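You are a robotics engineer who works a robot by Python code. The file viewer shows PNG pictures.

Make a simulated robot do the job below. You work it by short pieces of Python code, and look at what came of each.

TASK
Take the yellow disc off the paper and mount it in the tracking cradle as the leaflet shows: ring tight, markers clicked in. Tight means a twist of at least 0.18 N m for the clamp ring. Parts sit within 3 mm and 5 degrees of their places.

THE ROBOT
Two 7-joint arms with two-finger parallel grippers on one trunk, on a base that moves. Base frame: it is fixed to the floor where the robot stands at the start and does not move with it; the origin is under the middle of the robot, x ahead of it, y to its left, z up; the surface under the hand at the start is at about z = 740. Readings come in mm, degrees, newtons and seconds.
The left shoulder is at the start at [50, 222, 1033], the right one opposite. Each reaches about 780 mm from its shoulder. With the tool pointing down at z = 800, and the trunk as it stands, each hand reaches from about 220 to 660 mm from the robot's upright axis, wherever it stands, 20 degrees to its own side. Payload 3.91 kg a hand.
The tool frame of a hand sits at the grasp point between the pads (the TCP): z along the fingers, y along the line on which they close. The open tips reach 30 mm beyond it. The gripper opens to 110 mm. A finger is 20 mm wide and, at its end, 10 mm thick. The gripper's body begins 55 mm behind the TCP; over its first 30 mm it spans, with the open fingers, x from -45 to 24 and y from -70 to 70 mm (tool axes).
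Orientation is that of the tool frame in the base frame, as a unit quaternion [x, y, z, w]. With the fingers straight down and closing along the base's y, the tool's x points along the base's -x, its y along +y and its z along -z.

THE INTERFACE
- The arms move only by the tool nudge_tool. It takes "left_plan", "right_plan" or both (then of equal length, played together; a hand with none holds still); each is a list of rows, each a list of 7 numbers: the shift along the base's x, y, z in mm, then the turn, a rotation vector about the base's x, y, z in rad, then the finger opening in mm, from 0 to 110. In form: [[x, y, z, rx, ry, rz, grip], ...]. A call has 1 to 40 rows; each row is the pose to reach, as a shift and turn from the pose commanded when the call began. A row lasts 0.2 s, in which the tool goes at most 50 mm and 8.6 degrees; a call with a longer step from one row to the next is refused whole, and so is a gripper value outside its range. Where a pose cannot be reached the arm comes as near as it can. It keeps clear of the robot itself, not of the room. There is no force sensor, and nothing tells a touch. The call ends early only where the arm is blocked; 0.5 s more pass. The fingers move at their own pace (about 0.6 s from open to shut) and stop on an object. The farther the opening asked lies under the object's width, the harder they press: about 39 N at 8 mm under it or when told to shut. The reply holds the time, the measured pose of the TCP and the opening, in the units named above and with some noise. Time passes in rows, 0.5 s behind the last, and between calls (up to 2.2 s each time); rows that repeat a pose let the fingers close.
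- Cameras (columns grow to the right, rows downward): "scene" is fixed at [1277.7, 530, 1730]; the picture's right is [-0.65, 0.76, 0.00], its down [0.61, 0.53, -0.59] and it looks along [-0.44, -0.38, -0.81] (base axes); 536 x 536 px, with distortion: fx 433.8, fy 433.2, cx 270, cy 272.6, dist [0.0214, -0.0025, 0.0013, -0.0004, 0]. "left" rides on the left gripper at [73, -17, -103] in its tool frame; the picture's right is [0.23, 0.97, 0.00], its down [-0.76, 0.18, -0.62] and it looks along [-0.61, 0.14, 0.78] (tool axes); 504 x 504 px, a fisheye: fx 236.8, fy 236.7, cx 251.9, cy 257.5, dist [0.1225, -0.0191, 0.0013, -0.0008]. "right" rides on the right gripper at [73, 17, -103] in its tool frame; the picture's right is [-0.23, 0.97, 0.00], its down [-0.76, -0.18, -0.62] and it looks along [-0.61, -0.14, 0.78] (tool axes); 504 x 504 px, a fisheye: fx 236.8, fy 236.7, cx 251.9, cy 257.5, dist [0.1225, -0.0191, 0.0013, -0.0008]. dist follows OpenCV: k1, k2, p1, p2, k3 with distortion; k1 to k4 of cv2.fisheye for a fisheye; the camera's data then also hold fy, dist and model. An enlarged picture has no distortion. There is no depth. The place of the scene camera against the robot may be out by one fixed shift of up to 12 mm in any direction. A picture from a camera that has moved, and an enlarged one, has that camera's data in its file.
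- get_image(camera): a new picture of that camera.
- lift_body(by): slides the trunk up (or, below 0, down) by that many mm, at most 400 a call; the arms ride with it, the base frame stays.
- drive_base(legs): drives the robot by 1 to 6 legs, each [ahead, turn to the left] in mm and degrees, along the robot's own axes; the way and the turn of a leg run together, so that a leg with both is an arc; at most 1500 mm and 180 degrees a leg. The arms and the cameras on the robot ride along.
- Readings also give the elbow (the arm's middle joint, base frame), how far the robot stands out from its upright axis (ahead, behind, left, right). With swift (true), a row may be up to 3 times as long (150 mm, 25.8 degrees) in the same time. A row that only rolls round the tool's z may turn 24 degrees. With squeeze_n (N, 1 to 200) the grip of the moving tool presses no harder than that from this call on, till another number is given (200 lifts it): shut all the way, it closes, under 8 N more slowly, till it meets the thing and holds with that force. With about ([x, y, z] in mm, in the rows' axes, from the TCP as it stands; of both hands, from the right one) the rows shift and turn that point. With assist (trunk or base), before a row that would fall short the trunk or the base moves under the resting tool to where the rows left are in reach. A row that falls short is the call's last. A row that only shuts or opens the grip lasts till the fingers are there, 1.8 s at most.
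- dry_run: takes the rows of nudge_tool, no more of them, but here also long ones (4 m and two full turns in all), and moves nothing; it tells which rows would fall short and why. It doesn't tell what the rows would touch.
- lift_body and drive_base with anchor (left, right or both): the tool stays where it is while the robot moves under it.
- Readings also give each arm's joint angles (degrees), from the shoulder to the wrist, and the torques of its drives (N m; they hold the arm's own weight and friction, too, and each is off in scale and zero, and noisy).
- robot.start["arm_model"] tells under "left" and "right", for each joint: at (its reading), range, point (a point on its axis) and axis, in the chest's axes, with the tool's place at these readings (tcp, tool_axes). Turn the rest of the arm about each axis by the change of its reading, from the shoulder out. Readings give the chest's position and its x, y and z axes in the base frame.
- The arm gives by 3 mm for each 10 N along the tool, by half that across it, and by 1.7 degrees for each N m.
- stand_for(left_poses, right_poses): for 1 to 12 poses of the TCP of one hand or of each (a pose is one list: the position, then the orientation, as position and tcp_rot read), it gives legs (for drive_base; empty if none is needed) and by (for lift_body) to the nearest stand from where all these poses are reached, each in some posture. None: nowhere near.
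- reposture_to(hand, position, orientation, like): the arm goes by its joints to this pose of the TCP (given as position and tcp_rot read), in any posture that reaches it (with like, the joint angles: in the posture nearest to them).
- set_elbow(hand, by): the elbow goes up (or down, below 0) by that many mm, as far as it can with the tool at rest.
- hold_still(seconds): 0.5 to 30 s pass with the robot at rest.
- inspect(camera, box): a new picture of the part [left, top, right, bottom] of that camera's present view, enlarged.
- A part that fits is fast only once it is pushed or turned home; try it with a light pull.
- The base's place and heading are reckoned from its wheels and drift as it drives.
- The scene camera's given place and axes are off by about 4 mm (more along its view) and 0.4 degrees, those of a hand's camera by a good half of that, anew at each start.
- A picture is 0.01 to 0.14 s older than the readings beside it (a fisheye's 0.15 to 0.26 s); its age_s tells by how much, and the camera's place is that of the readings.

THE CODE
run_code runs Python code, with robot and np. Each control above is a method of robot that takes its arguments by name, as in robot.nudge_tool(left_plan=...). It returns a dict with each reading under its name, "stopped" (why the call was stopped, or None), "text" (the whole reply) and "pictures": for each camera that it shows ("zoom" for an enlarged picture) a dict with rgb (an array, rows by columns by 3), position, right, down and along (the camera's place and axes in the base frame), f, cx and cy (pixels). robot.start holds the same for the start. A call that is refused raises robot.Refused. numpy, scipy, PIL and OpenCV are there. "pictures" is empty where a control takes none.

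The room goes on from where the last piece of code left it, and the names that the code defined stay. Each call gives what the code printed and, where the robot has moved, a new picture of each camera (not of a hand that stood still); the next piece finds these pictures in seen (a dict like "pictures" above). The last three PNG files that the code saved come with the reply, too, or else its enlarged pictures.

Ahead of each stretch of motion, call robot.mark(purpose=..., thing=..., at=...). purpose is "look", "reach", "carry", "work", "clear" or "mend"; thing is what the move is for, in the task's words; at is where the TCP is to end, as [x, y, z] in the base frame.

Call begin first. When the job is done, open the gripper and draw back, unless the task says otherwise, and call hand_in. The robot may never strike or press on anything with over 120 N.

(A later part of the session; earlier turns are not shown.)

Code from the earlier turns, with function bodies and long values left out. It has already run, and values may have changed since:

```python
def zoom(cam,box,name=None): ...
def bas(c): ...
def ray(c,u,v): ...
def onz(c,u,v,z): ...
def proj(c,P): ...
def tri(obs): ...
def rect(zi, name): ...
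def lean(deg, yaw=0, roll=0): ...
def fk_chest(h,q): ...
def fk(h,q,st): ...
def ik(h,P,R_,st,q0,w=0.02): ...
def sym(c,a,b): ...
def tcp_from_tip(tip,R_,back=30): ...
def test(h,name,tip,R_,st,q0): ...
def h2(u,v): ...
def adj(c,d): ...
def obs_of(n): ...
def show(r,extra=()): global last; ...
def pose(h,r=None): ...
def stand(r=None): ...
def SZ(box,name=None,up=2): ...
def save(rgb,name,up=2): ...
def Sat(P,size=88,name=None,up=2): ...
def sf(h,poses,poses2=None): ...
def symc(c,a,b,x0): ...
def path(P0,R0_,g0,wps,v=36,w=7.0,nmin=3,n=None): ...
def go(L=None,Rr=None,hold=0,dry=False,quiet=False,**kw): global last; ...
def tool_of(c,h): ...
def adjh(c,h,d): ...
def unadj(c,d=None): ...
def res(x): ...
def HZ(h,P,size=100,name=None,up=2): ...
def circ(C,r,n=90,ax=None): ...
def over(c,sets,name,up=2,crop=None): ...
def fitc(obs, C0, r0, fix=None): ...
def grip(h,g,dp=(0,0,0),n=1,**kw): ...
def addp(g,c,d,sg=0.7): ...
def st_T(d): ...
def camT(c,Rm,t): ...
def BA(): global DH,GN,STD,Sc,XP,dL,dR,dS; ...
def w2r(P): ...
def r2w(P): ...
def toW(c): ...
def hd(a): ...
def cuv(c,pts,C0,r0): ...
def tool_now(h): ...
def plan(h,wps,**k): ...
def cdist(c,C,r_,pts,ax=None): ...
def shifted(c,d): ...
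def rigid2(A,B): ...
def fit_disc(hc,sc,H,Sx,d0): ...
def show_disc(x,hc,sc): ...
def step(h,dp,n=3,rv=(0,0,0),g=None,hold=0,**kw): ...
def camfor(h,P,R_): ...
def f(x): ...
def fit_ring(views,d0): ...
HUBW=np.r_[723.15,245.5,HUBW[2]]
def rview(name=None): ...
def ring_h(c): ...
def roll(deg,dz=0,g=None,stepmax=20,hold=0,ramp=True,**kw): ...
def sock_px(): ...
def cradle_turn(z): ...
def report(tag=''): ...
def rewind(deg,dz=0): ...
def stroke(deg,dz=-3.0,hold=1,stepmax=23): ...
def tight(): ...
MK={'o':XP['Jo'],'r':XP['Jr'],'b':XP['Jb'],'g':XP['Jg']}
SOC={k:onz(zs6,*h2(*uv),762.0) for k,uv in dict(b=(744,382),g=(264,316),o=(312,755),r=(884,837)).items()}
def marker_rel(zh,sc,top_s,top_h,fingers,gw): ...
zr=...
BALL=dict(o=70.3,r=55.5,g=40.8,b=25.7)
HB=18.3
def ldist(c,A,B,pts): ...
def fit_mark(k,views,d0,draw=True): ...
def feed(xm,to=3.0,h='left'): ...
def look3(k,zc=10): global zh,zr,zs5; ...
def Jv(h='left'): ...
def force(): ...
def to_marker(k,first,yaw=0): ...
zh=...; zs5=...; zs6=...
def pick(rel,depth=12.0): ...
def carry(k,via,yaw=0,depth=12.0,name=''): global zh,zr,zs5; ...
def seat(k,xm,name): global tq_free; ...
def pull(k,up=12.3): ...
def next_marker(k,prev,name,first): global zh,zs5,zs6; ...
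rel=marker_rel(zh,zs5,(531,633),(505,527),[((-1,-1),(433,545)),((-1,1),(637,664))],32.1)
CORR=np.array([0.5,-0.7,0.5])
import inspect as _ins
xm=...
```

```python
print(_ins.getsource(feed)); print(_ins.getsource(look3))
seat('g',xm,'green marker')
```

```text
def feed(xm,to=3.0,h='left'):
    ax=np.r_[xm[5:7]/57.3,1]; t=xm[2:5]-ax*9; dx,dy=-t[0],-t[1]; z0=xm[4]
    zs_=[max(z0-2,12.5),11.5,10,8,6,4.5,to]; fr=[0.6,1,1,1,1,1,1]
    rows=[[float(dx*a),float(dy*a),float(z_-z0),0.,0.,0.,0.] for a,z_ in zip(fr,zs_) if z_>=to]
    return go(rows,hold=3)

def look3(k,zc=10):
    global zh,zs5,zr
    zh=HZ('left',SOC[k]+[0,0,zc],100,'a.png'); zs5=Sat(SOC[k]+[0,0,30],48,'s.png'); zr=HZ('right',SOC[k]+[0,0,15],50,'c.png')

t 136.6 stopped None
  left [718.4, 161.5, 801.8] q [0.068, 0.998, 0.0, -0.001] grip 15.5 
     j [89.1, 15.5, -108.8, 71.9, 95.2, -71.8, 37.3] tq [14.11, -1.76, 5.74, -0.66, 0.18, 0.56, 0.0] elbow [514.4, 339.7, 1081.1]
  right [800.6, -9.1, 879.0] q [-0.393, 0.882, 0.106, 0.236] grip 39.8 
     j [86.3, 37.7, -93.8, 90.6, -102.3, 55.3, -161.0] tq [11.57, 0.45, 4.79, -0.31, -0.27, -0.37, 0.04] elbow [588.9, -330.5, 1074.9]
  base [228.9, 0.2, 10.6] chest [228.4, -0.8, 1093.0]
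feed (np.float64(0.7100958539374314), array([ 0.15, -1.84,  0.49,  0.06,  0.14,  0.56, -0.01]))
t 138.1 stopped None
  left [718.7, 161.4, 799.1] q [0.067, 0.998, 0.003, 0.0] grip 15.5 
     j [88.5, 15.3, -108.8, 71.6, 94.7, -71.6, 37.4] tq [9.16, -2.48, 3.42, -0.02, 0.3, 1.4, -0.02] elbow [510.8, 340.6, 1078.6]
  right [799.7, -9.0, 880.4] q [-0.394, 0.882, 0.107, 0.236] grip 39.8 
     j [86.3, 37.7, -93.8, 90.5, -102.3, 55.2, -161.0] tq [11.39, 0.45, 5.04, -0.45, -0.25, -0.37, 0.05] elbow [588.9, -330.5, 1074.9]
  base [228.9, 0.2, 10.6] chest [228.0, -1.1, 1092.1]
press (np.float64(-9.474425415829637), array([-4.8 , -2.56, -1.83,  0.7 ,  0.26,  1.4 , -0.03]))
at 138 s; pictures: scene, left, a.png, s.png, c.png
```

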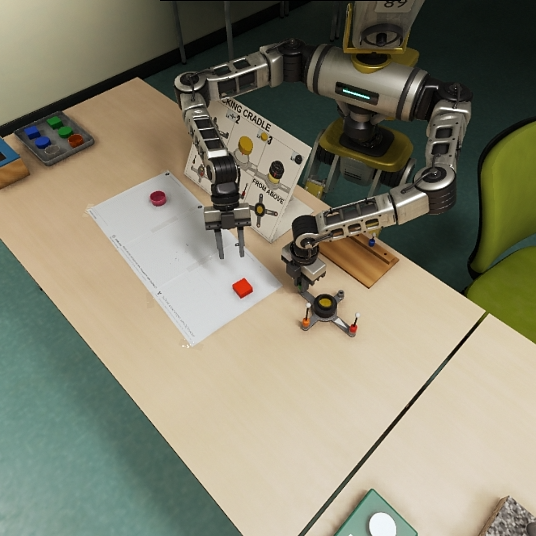

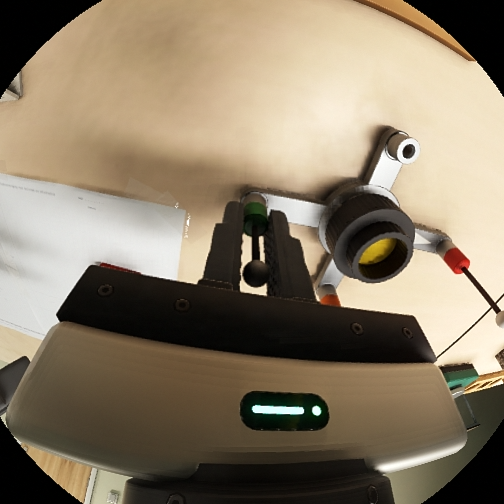

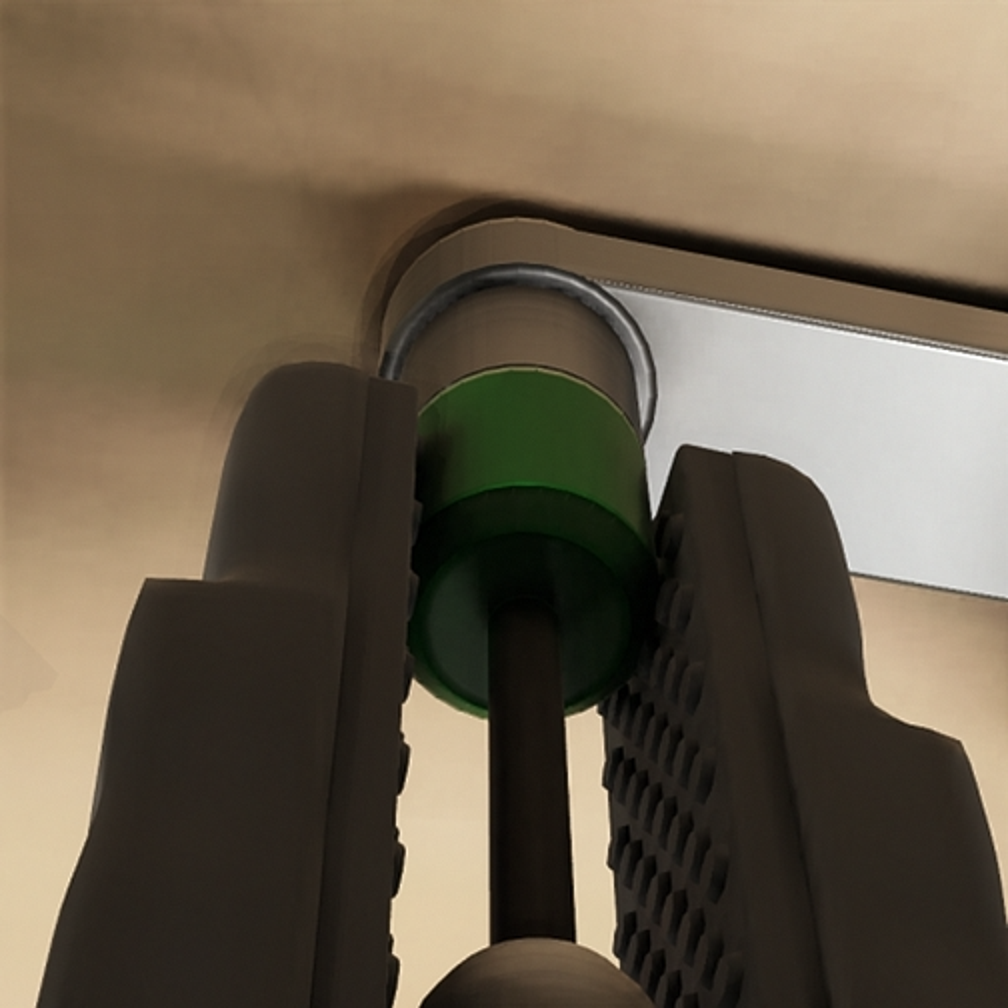

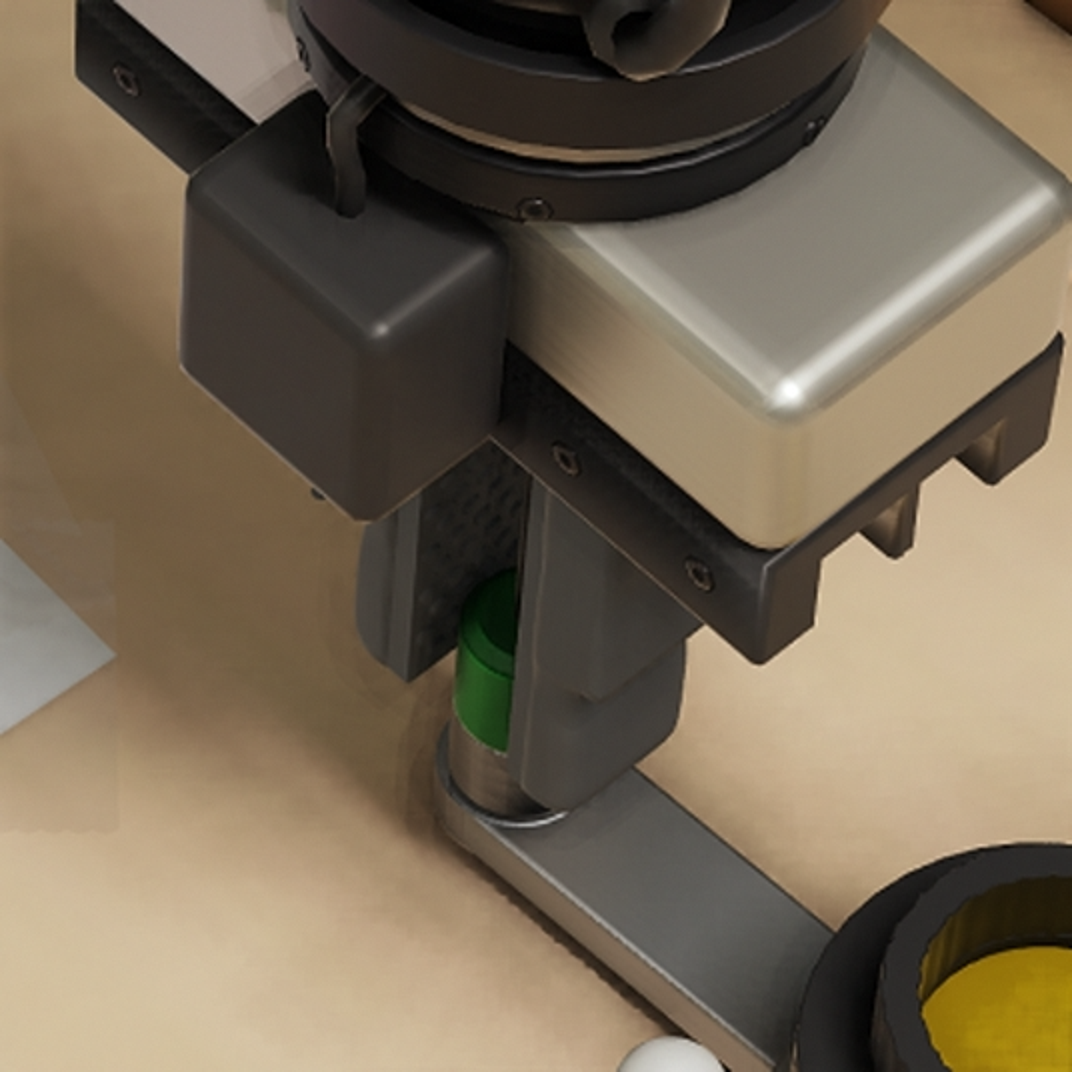

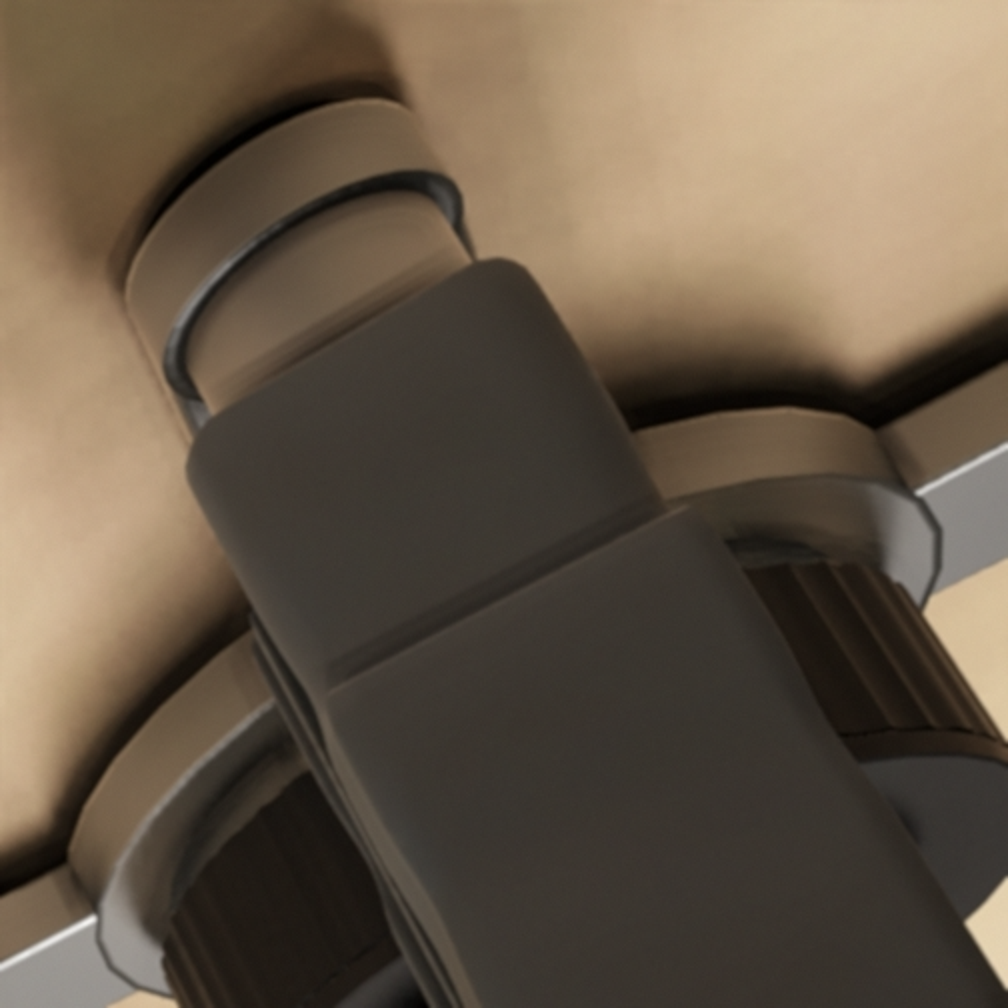

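```python
pull('g')
```

```text
t 139.8 stopped None
  left [718.3, 161.3, 800.8] q [0.069, 0.998, -0.004, 0.0] grip 15.5 
     j [88.7, 15.9, -108.2, 72.2, 95.0, -71.7, 37.3] tq [16.64, -0.52, 6.69, -0.87, 0.09, 0.03, -0.01] elbow [512.2, 342.4, 1080.2]
  right [801.0, -9.8, 879.6] q [-0.394, 0.882, 0.107, 0.236] grip 39.8 
     j [86.4, 37.7, -93.8, 90.6, -102.3, 55.3, -161.0] tq [11.17, 0.56, 4.86, -0.19, -0.27, -0.38, 0.08] elbow [588.9, -330.5, 1074.9]
  base [228.9, 0.2, 10.6] chest [229.4, 0.1, 1092.6]
pull (np.float64(5.666567180930757), array([ 2.68, -0.6 ,  1.44, -0.15,  0.05,  0.03, -0.02]))
at 140 s; pictures: scene, a.png, c.png, s.png
```

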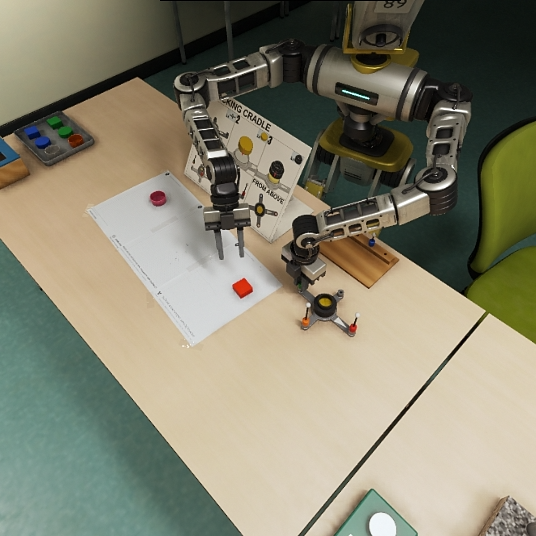

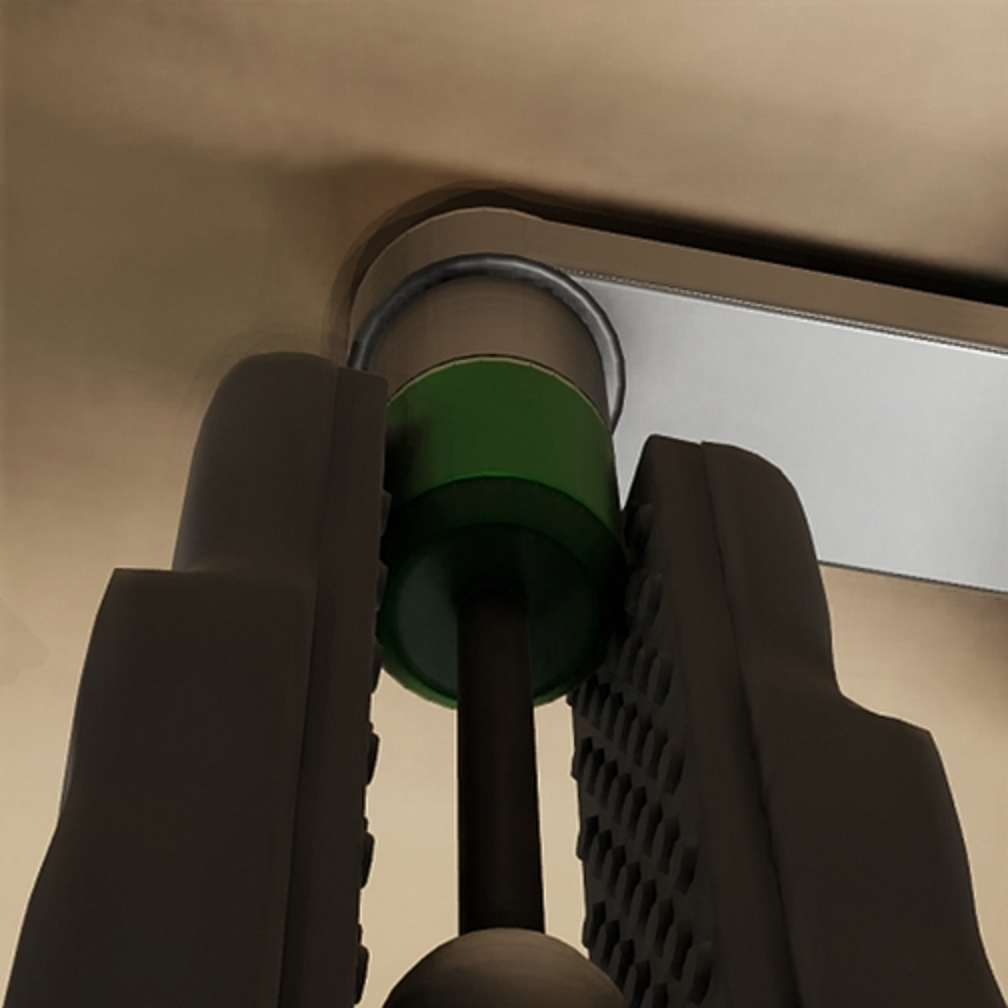

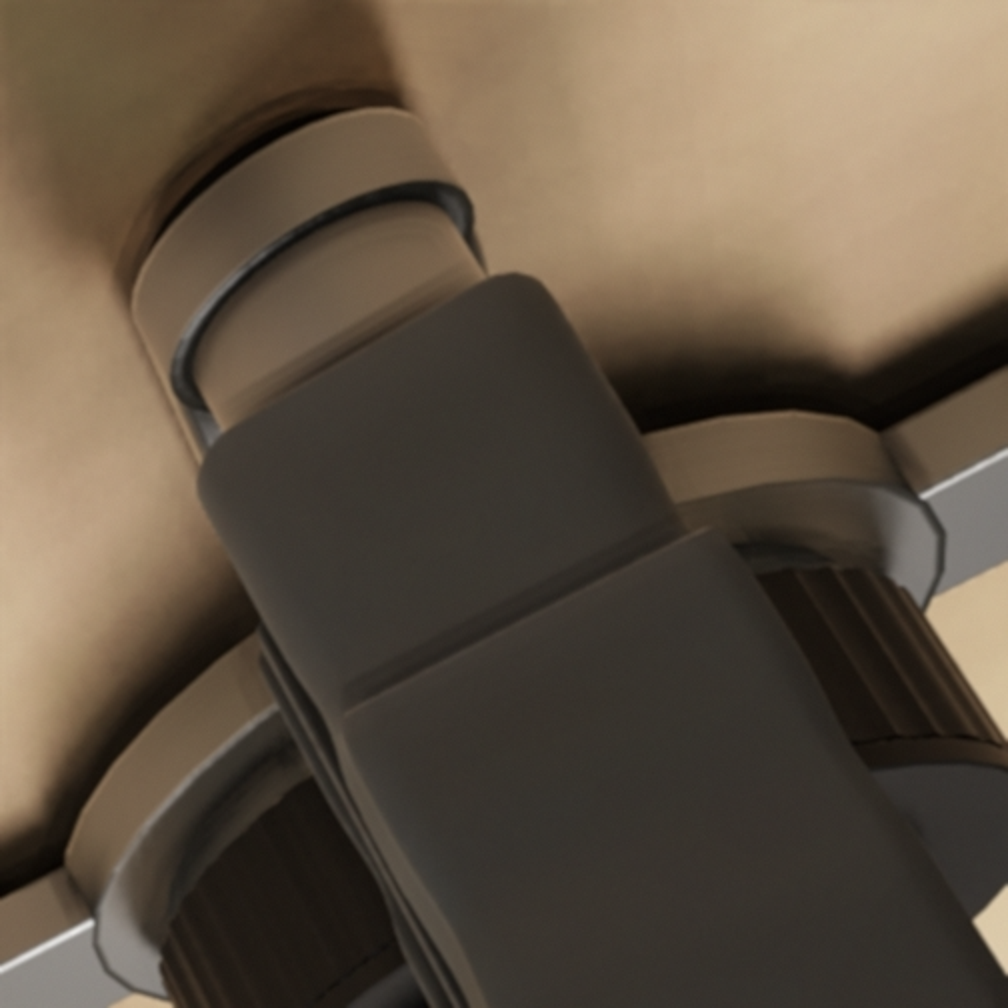

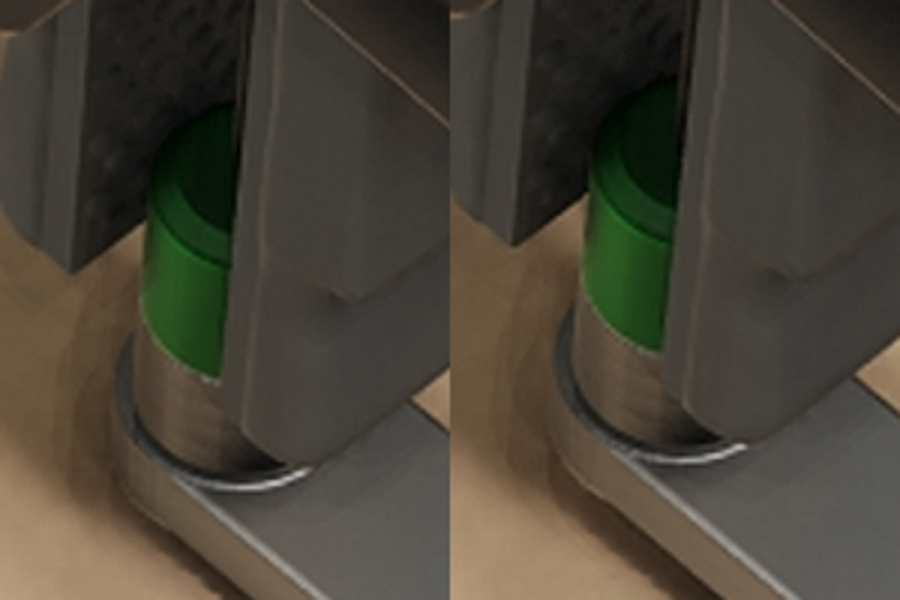

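```python
print(MK, SOC, CORR, HB, BALL)
L,ok,pre=to_marker('b',lambda R1:[(np.array([-12,1.7,22]),R1),(np.array([-62,8,55]),lean(0,-6))])
print(ok,pre); print(np.round(np.array(L)[:,:3]+tool_now('left')[0]).tolist()); print(np.round(np.array(L)[:,3:],2).tolist())
```

```text
{'o': array([457.39, 121.83, 779.69]), 'r': array([461.65, 171.85, 779.74]), 'b': array([465.94, 221.63, 779.78]), 'g': array([470.01, 271.53, 779.84])} {'b': array([660.01, 252.85, 762.  ]), 'g': array([714.94, 162.13, 762.  ]), 'o': array([794.3 , 238.16, 762.  ]), 'r': array([733.4 , 340.54, 762.  ])} [ 0.5 -0.7  0.5] 18.3 {'o': 70.3, 'r': 55.5, 'g': 40.8, 'b': 25.7}
DRY every row is in reach
14
True [468.23 221.34 823.78]
[[719.0, 160.0, 798.0], [719.0, 160.0, 796.0], [719.0, 160.0, 796.0], [715.0, 161.0, 807.0], [703.0, 162.0, 825.0], [675.0, 165.0, 846.0], [646.0, 171.0, 855.0], [616.0, 187.0, 859.0], [586.0, 206.0, 861.0], [555.0, 220.0, 863.0], [525.0, 221.0, 858.0], [496.0, 221.0, 840.0], [477.0, 221.0, 827.0], [468.0, 221.0, 821.0]]
[[0.0, 0.0, 0.0, 0.0], [0.0, 0.0, 0.0, 0.0], [0.0, 0.0, 0.0, 32.0], [0.0, 0.0, 0.0, 32.0], [0.0, -0.0, 0.0, 32.0], [0.01, -0.0, 0.02, 32.0], [0.01, -0.0, 0.04, 32.0], [0.01, -0.0, 0.07, 32.0], [0.01, -0.0, 0.11, 32.0], [0.01, -0.0, 0.13, 32.0], [0.01, -0.0, 0.13, 32.0], [0.01, -0.0, 0.13, 32.0], [0.01, -0.0, 0.13, 32.0], [0.01, -0.0, 0.13, 32.0]]
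at 140 s; pictures: scene
```

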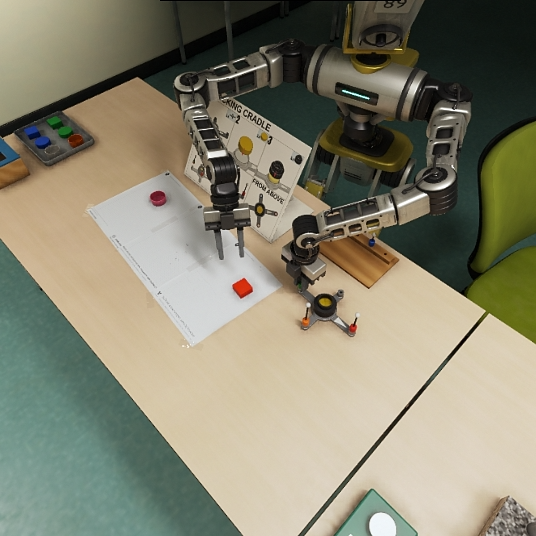

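```python
next_marker('b','green marker','blue marker',lambda R1:[(np.array([-12,1.7,22]),R1),(np.array([-62,8,55]),lean(0,-6))])
```

```text
DRY every row is in reach
14
[[719.0, 160.0, 798.0], [719.0, 160.0, 796.0], [719.0, 160.0, 796.0], [715.0, 161.0, 807.0], [703.0, 162.0, 825.0], [675.0, 165.0, 846.0], [646.0, 171.0, 855.0], [616.0, 187.0, 859.0], [586.0, 206.0, 861.0], [555.0, 220.0, 863.0], [525.0, 221.0, 858.0], [496.0, 221.0, 840.0], [477.0, 221.0, 827.0], [468.0, 221.0, 821.0]]
t 143.4 stopped None
  left [467.2, 222.1, 824.9] q [0.005, 1.0, -0.001, 0.002] grip 32.6 
     j [96.9, 51.8, -118.7, 138.9, 74.7, -71.7, 77.4] tq [8.32, -1.38, 4.04, 0.55, 0.11, 0.03, -0.06] elbow [388.6, 482.9, 1109.3]
  right [800.8, -9.9, 879.5] q [-0.394, 0.882, 0.107, 0.236] grip 39.8 
     j [85.5, 37.7, -93.2, 90.4, -102.9, 55.3, -161.1] tq [11.53, 0.32, 5.14, -0.27, -0.31, -0.37, 0.1] elbow [588.9, -330.5, 1074.9]
  base [228.9, 0.2, 10.6] chest [227.7, -0.5, 1096.0]
at 143 s; pictures: scene, left, a.png, c.png, s.png
```

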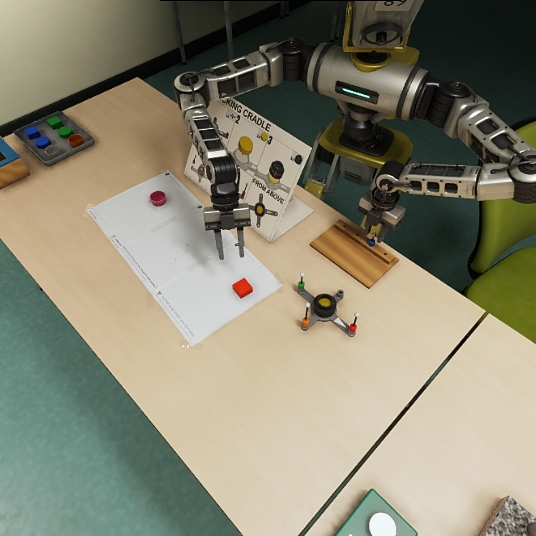

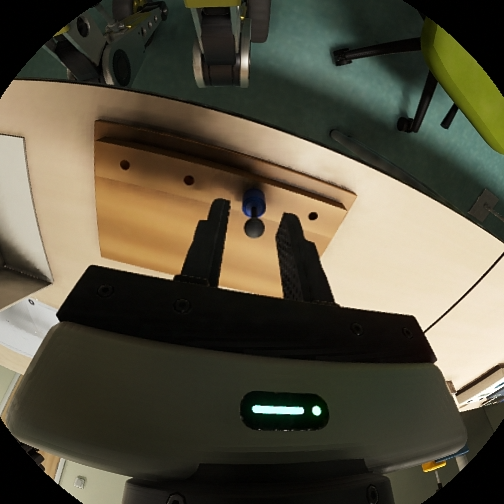

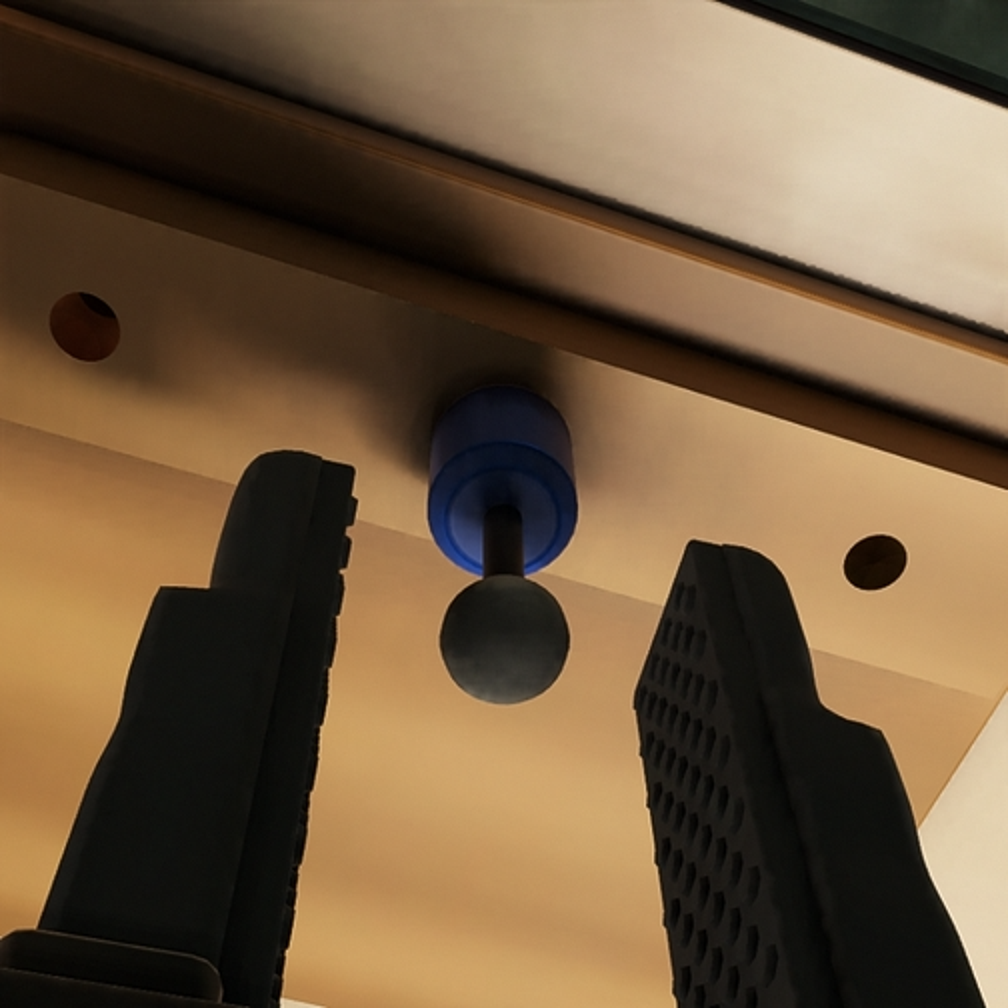

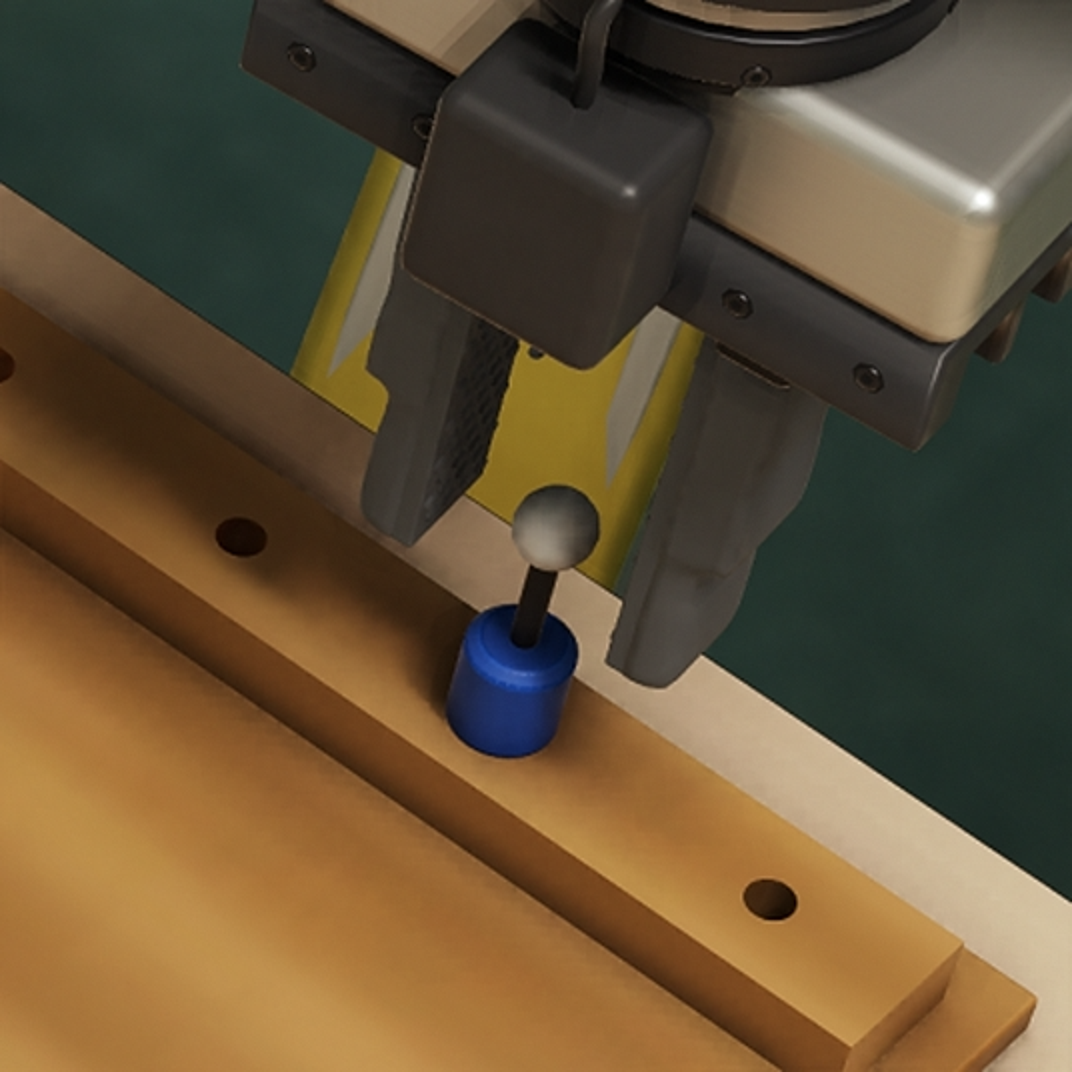

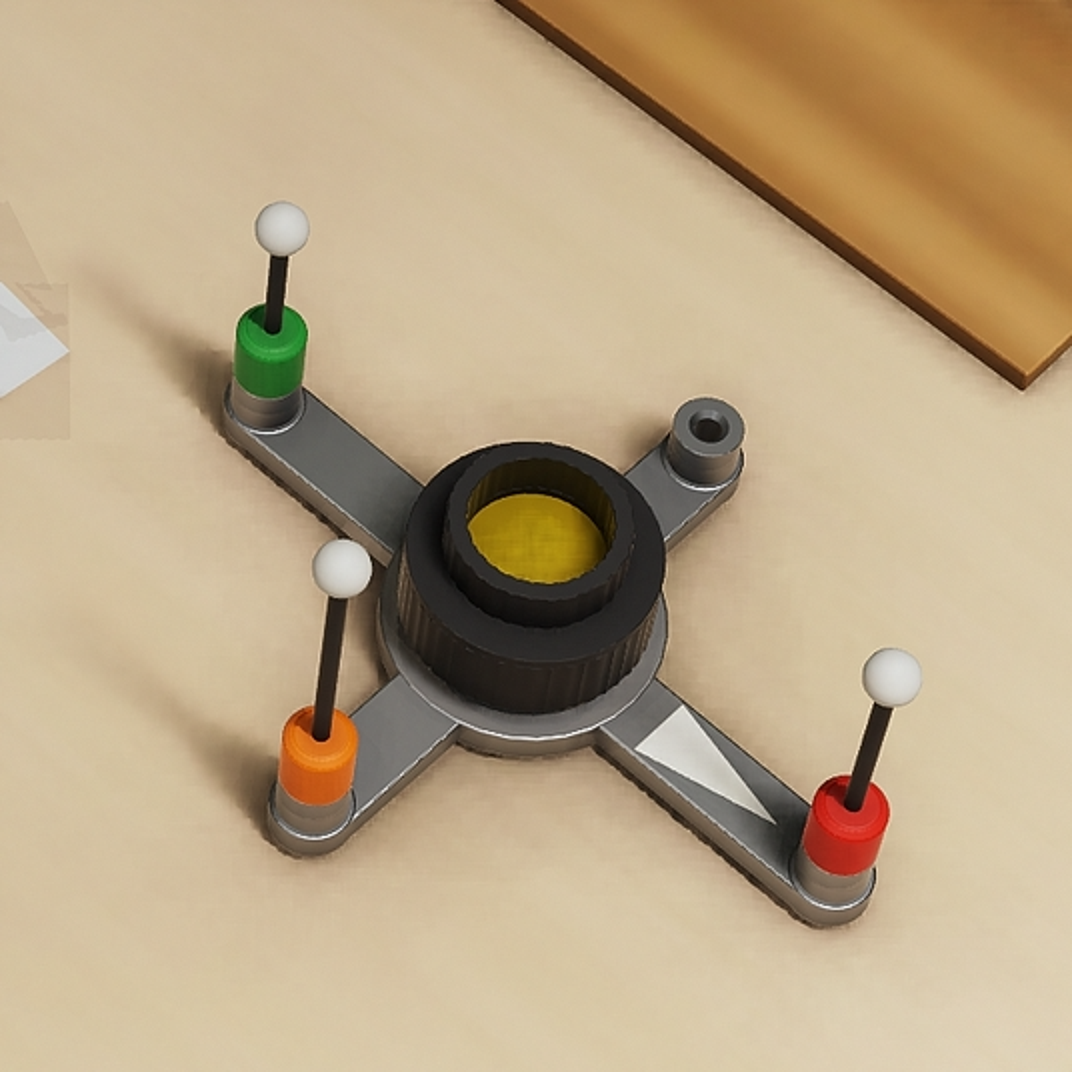

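```python
rel=marker_rel(zh,zs5,(524,638),(503,520),[((-1,-1),(411,547)),((-1,1),(608,663))],32.1)
print(onz(zs6,*h2(708,426),762), SOC['b'])
```

```text
J [465.8  222.12 780.  ] hand shift [0.68 1.11 2.35] res [-0.89  0.22  0.06  0.14 -1.26 -0.43] J from tip [  0.28   0.06 -16.18]
[659.54 250.77 762.  ] [660.01 252.85 762.  ]
at 143 s; pictures: none, as the robot has not moved
```

```python
SOC['b']=np.array([659.54,250.77,762.0])
r=pick(rel)
if 13<r['left_opening']<18 if 'left_opening' in r else True:
    print([k for k in r.keys() if k.startswith('left')])
    gk=[k for k in r.keys() if k.startswith('left') and ('grip' in k or 'open' in k)][0]
    if 13<r[gk]<18:
        carry('b',[570,240,850],yaw=14,name='blue marker')
```

```text
t 145.9 stopped None
  left [469.7, 221.2, 796.2] q [0.001, 1.0, 0.0, 0.002] grip 15.4 
     j [92.3, 50.7, -120.7, 136.2, 69.1, -69.3, 78.2] tq [8.09, -0.63, 3.93, 1.14, 0.02, 0.04, 0.0] elbow [393.0, 479.3, 1094.6]
  right [800.7, -9.9, 879.5] q [-0.394, 0.882, 0.107, 0.236] grip 39.8 
     j [85.5, 37.7, -93.2, 90.4, -102.9, 55.3, -161.1] tq [11.63, 0.3, 5.07, -0.24, -0.26, -0.38, 0.08] elbow [588.9, -330.5, 1074.9]
  base [228.9, 0.2, 10.6] chest [227.6, -0.5, 1096.0]
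['left_position', 'left_tcp_rot', 'left_grip_width', 'left_joint angles', 'left_joint torques', 'left_elbow', "left joints allow a turn about the tool's z of"]
DRY every row is in reach
11 [662.41 249.24 814.8 ]
t 148.8 stopped None
  left [660.5, 247.6, 816.1] q [-0.119, 0.993, -0.001, 0.001] grip 15.4 
     j [95.2, 35.2, -113.3, 92.9, 93.3, -69.5, 59.5] tq [12.58, -0.73, 5.51, -0.53, 0.01, -0.01, 0.01] elbow [459.3, 427.7, 1104.2]
  right [800.8, -9.9, 879.7] q [-0.394, 0.882, 0.107, 0.236] grip 39.8 
     j [86.1, 37.8, -93.0, 90.6, -102.4, 55.9, -161.1] tq [11.16, 0.3, 4.83, -0.46, -0.26, -0.39, 0.06] elbow [593.1, -330.7, 1073.9]
  base [228.9, 0.2, 10.6] chest [228.3, -0.1, 1088.7]
at 149 s; pictures: scene, left, a.png, s.png, c.png
```

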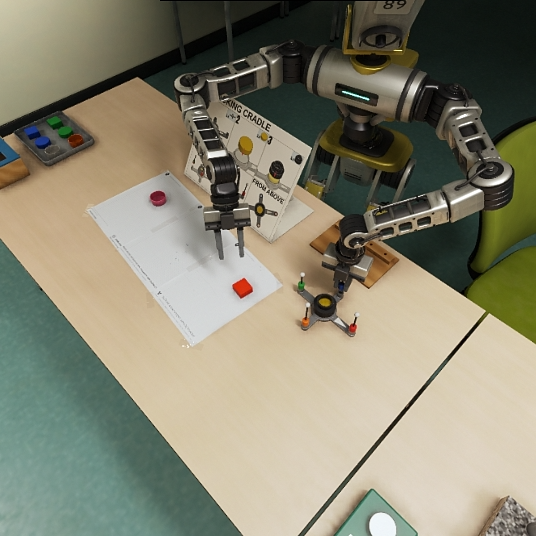

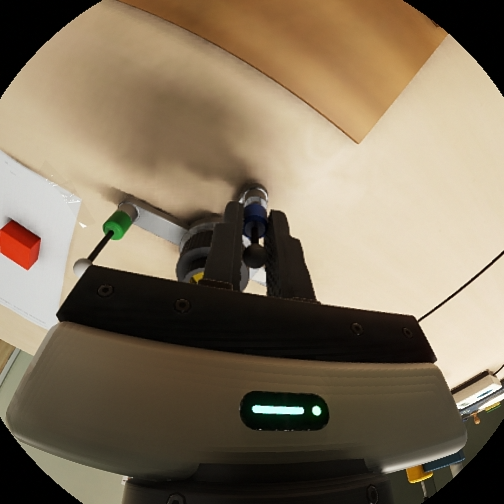

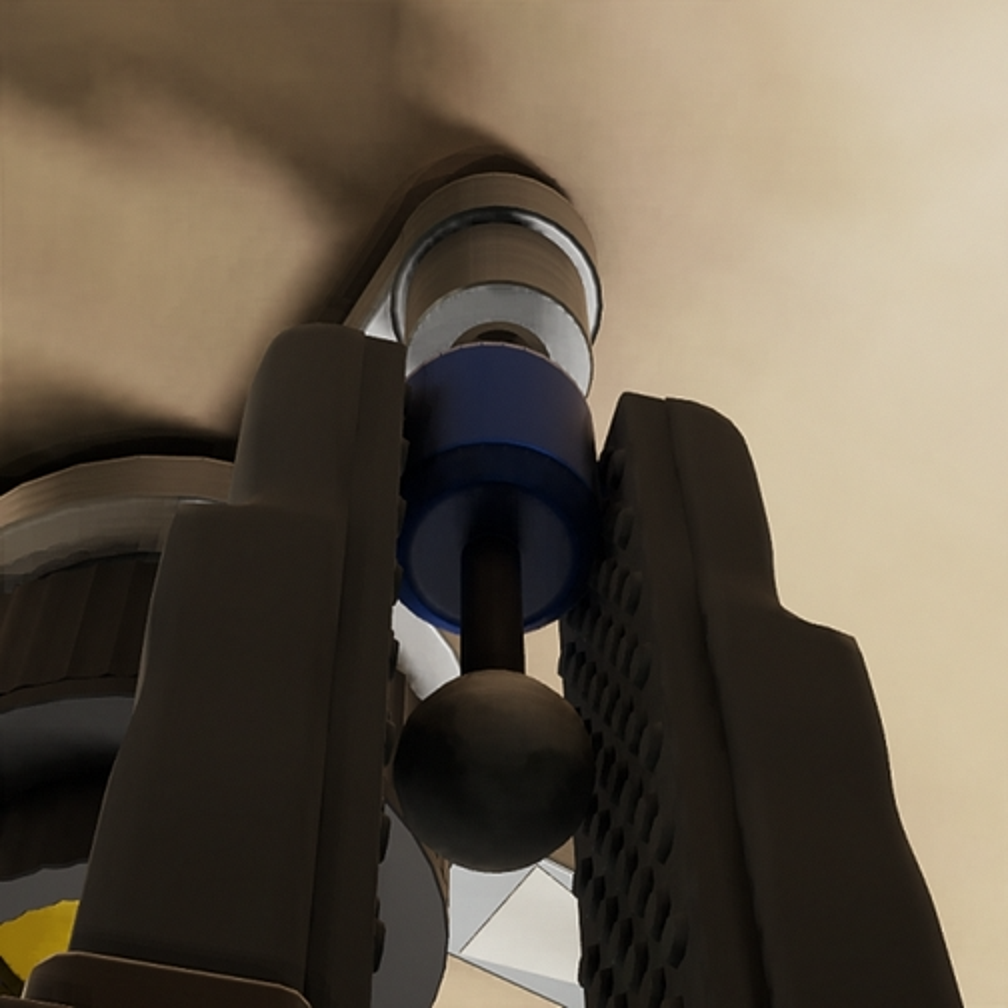

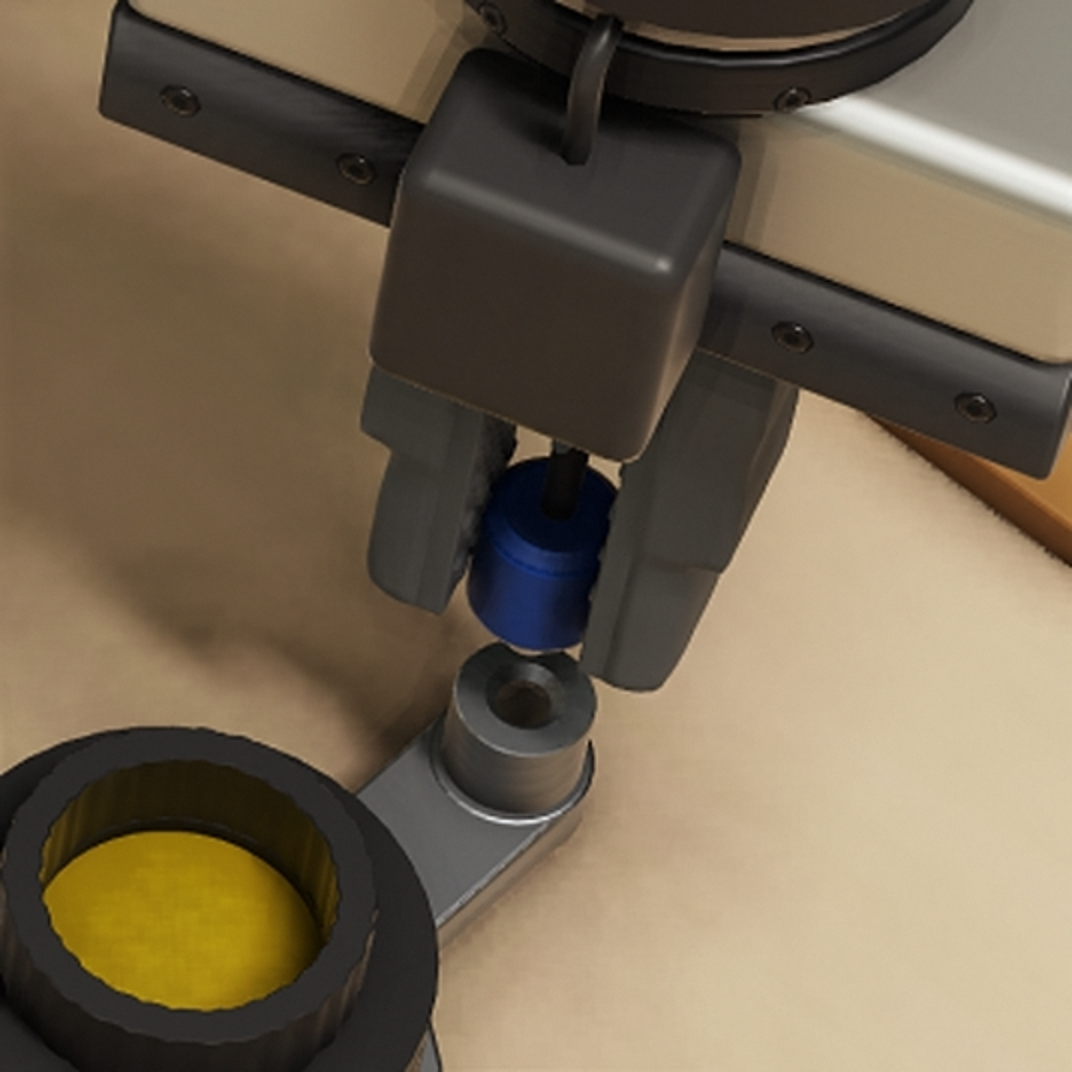

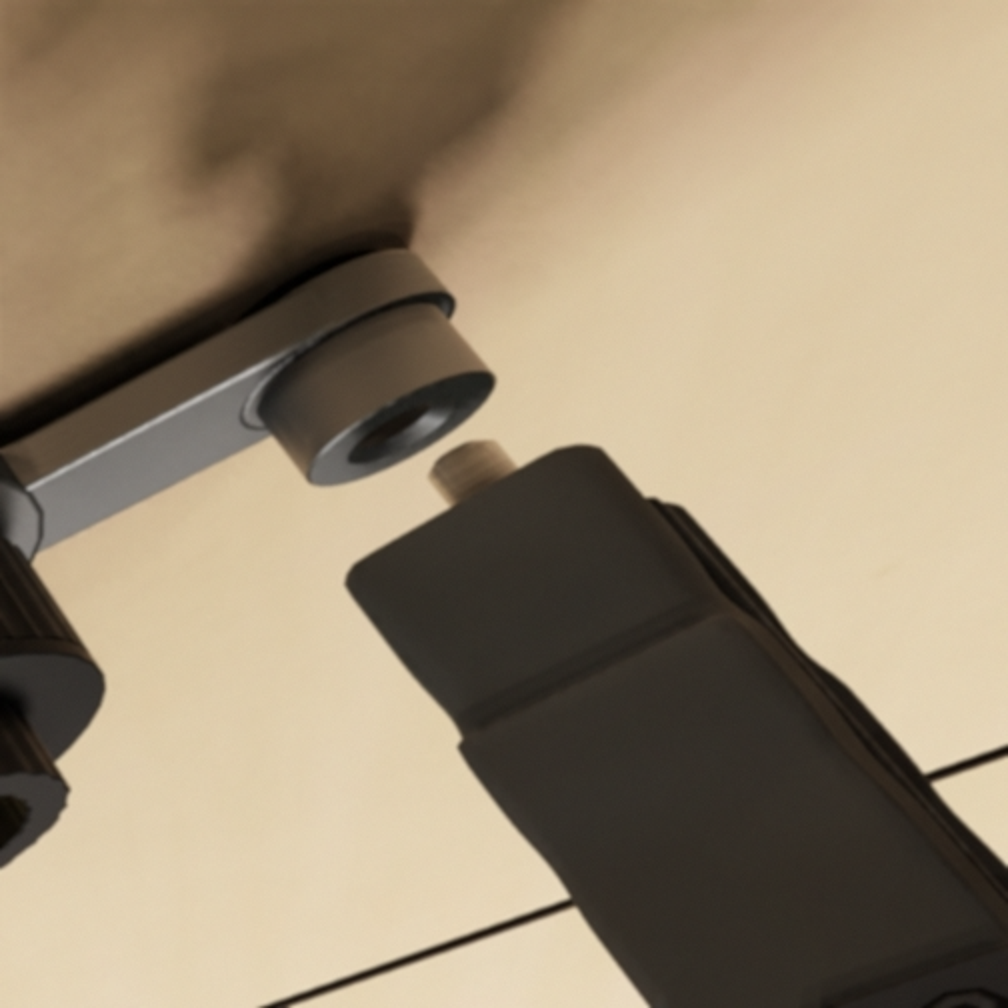

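```python
xm=fit_mark('b',[(zs5,dict(st=[(455,692),(470,731),(522,755),(572,742),(595,705),(490,648)],sc=(525,698),bb=[(469,592),(487,628),(535,649),(580,640)],J=(558,507))),
 (zh,dict(st=[(409,352),(437,304),(500,282),(560,303),(592,365)],ch=[(499,322),(455,346),(545,348)],bb=[(495,342),(435,360),(560,367),(590,410)],J=(492,553),ball=(493,770),ax=[(492,600),(493,660)])),
 (zr,dict(st=[(309,474),(330,486),(494,380),(470,372),(390,400),(410,457)],sc=(401,428),ax=[(468,466),(479,483)]))],[0,0,15])
print(xm)
```

```text
socket [659.93 251.16] body bottom from socket [-2.11 -2.18 17.73] peg tip [-1.96 -2.01  8.74] tilt [-0.9 -1.1] shifts [ 0.14  0.17 -1.02  0.56  2.76  0.26] rms 0.62
[659.93 251.16  -2.11  -2.18  17.73  -0.9   -1.1    0.14   0.17  -1.02
   0.56   2.76   0.26]
at 149 s; pictures: s.png, a.png, c.png
```

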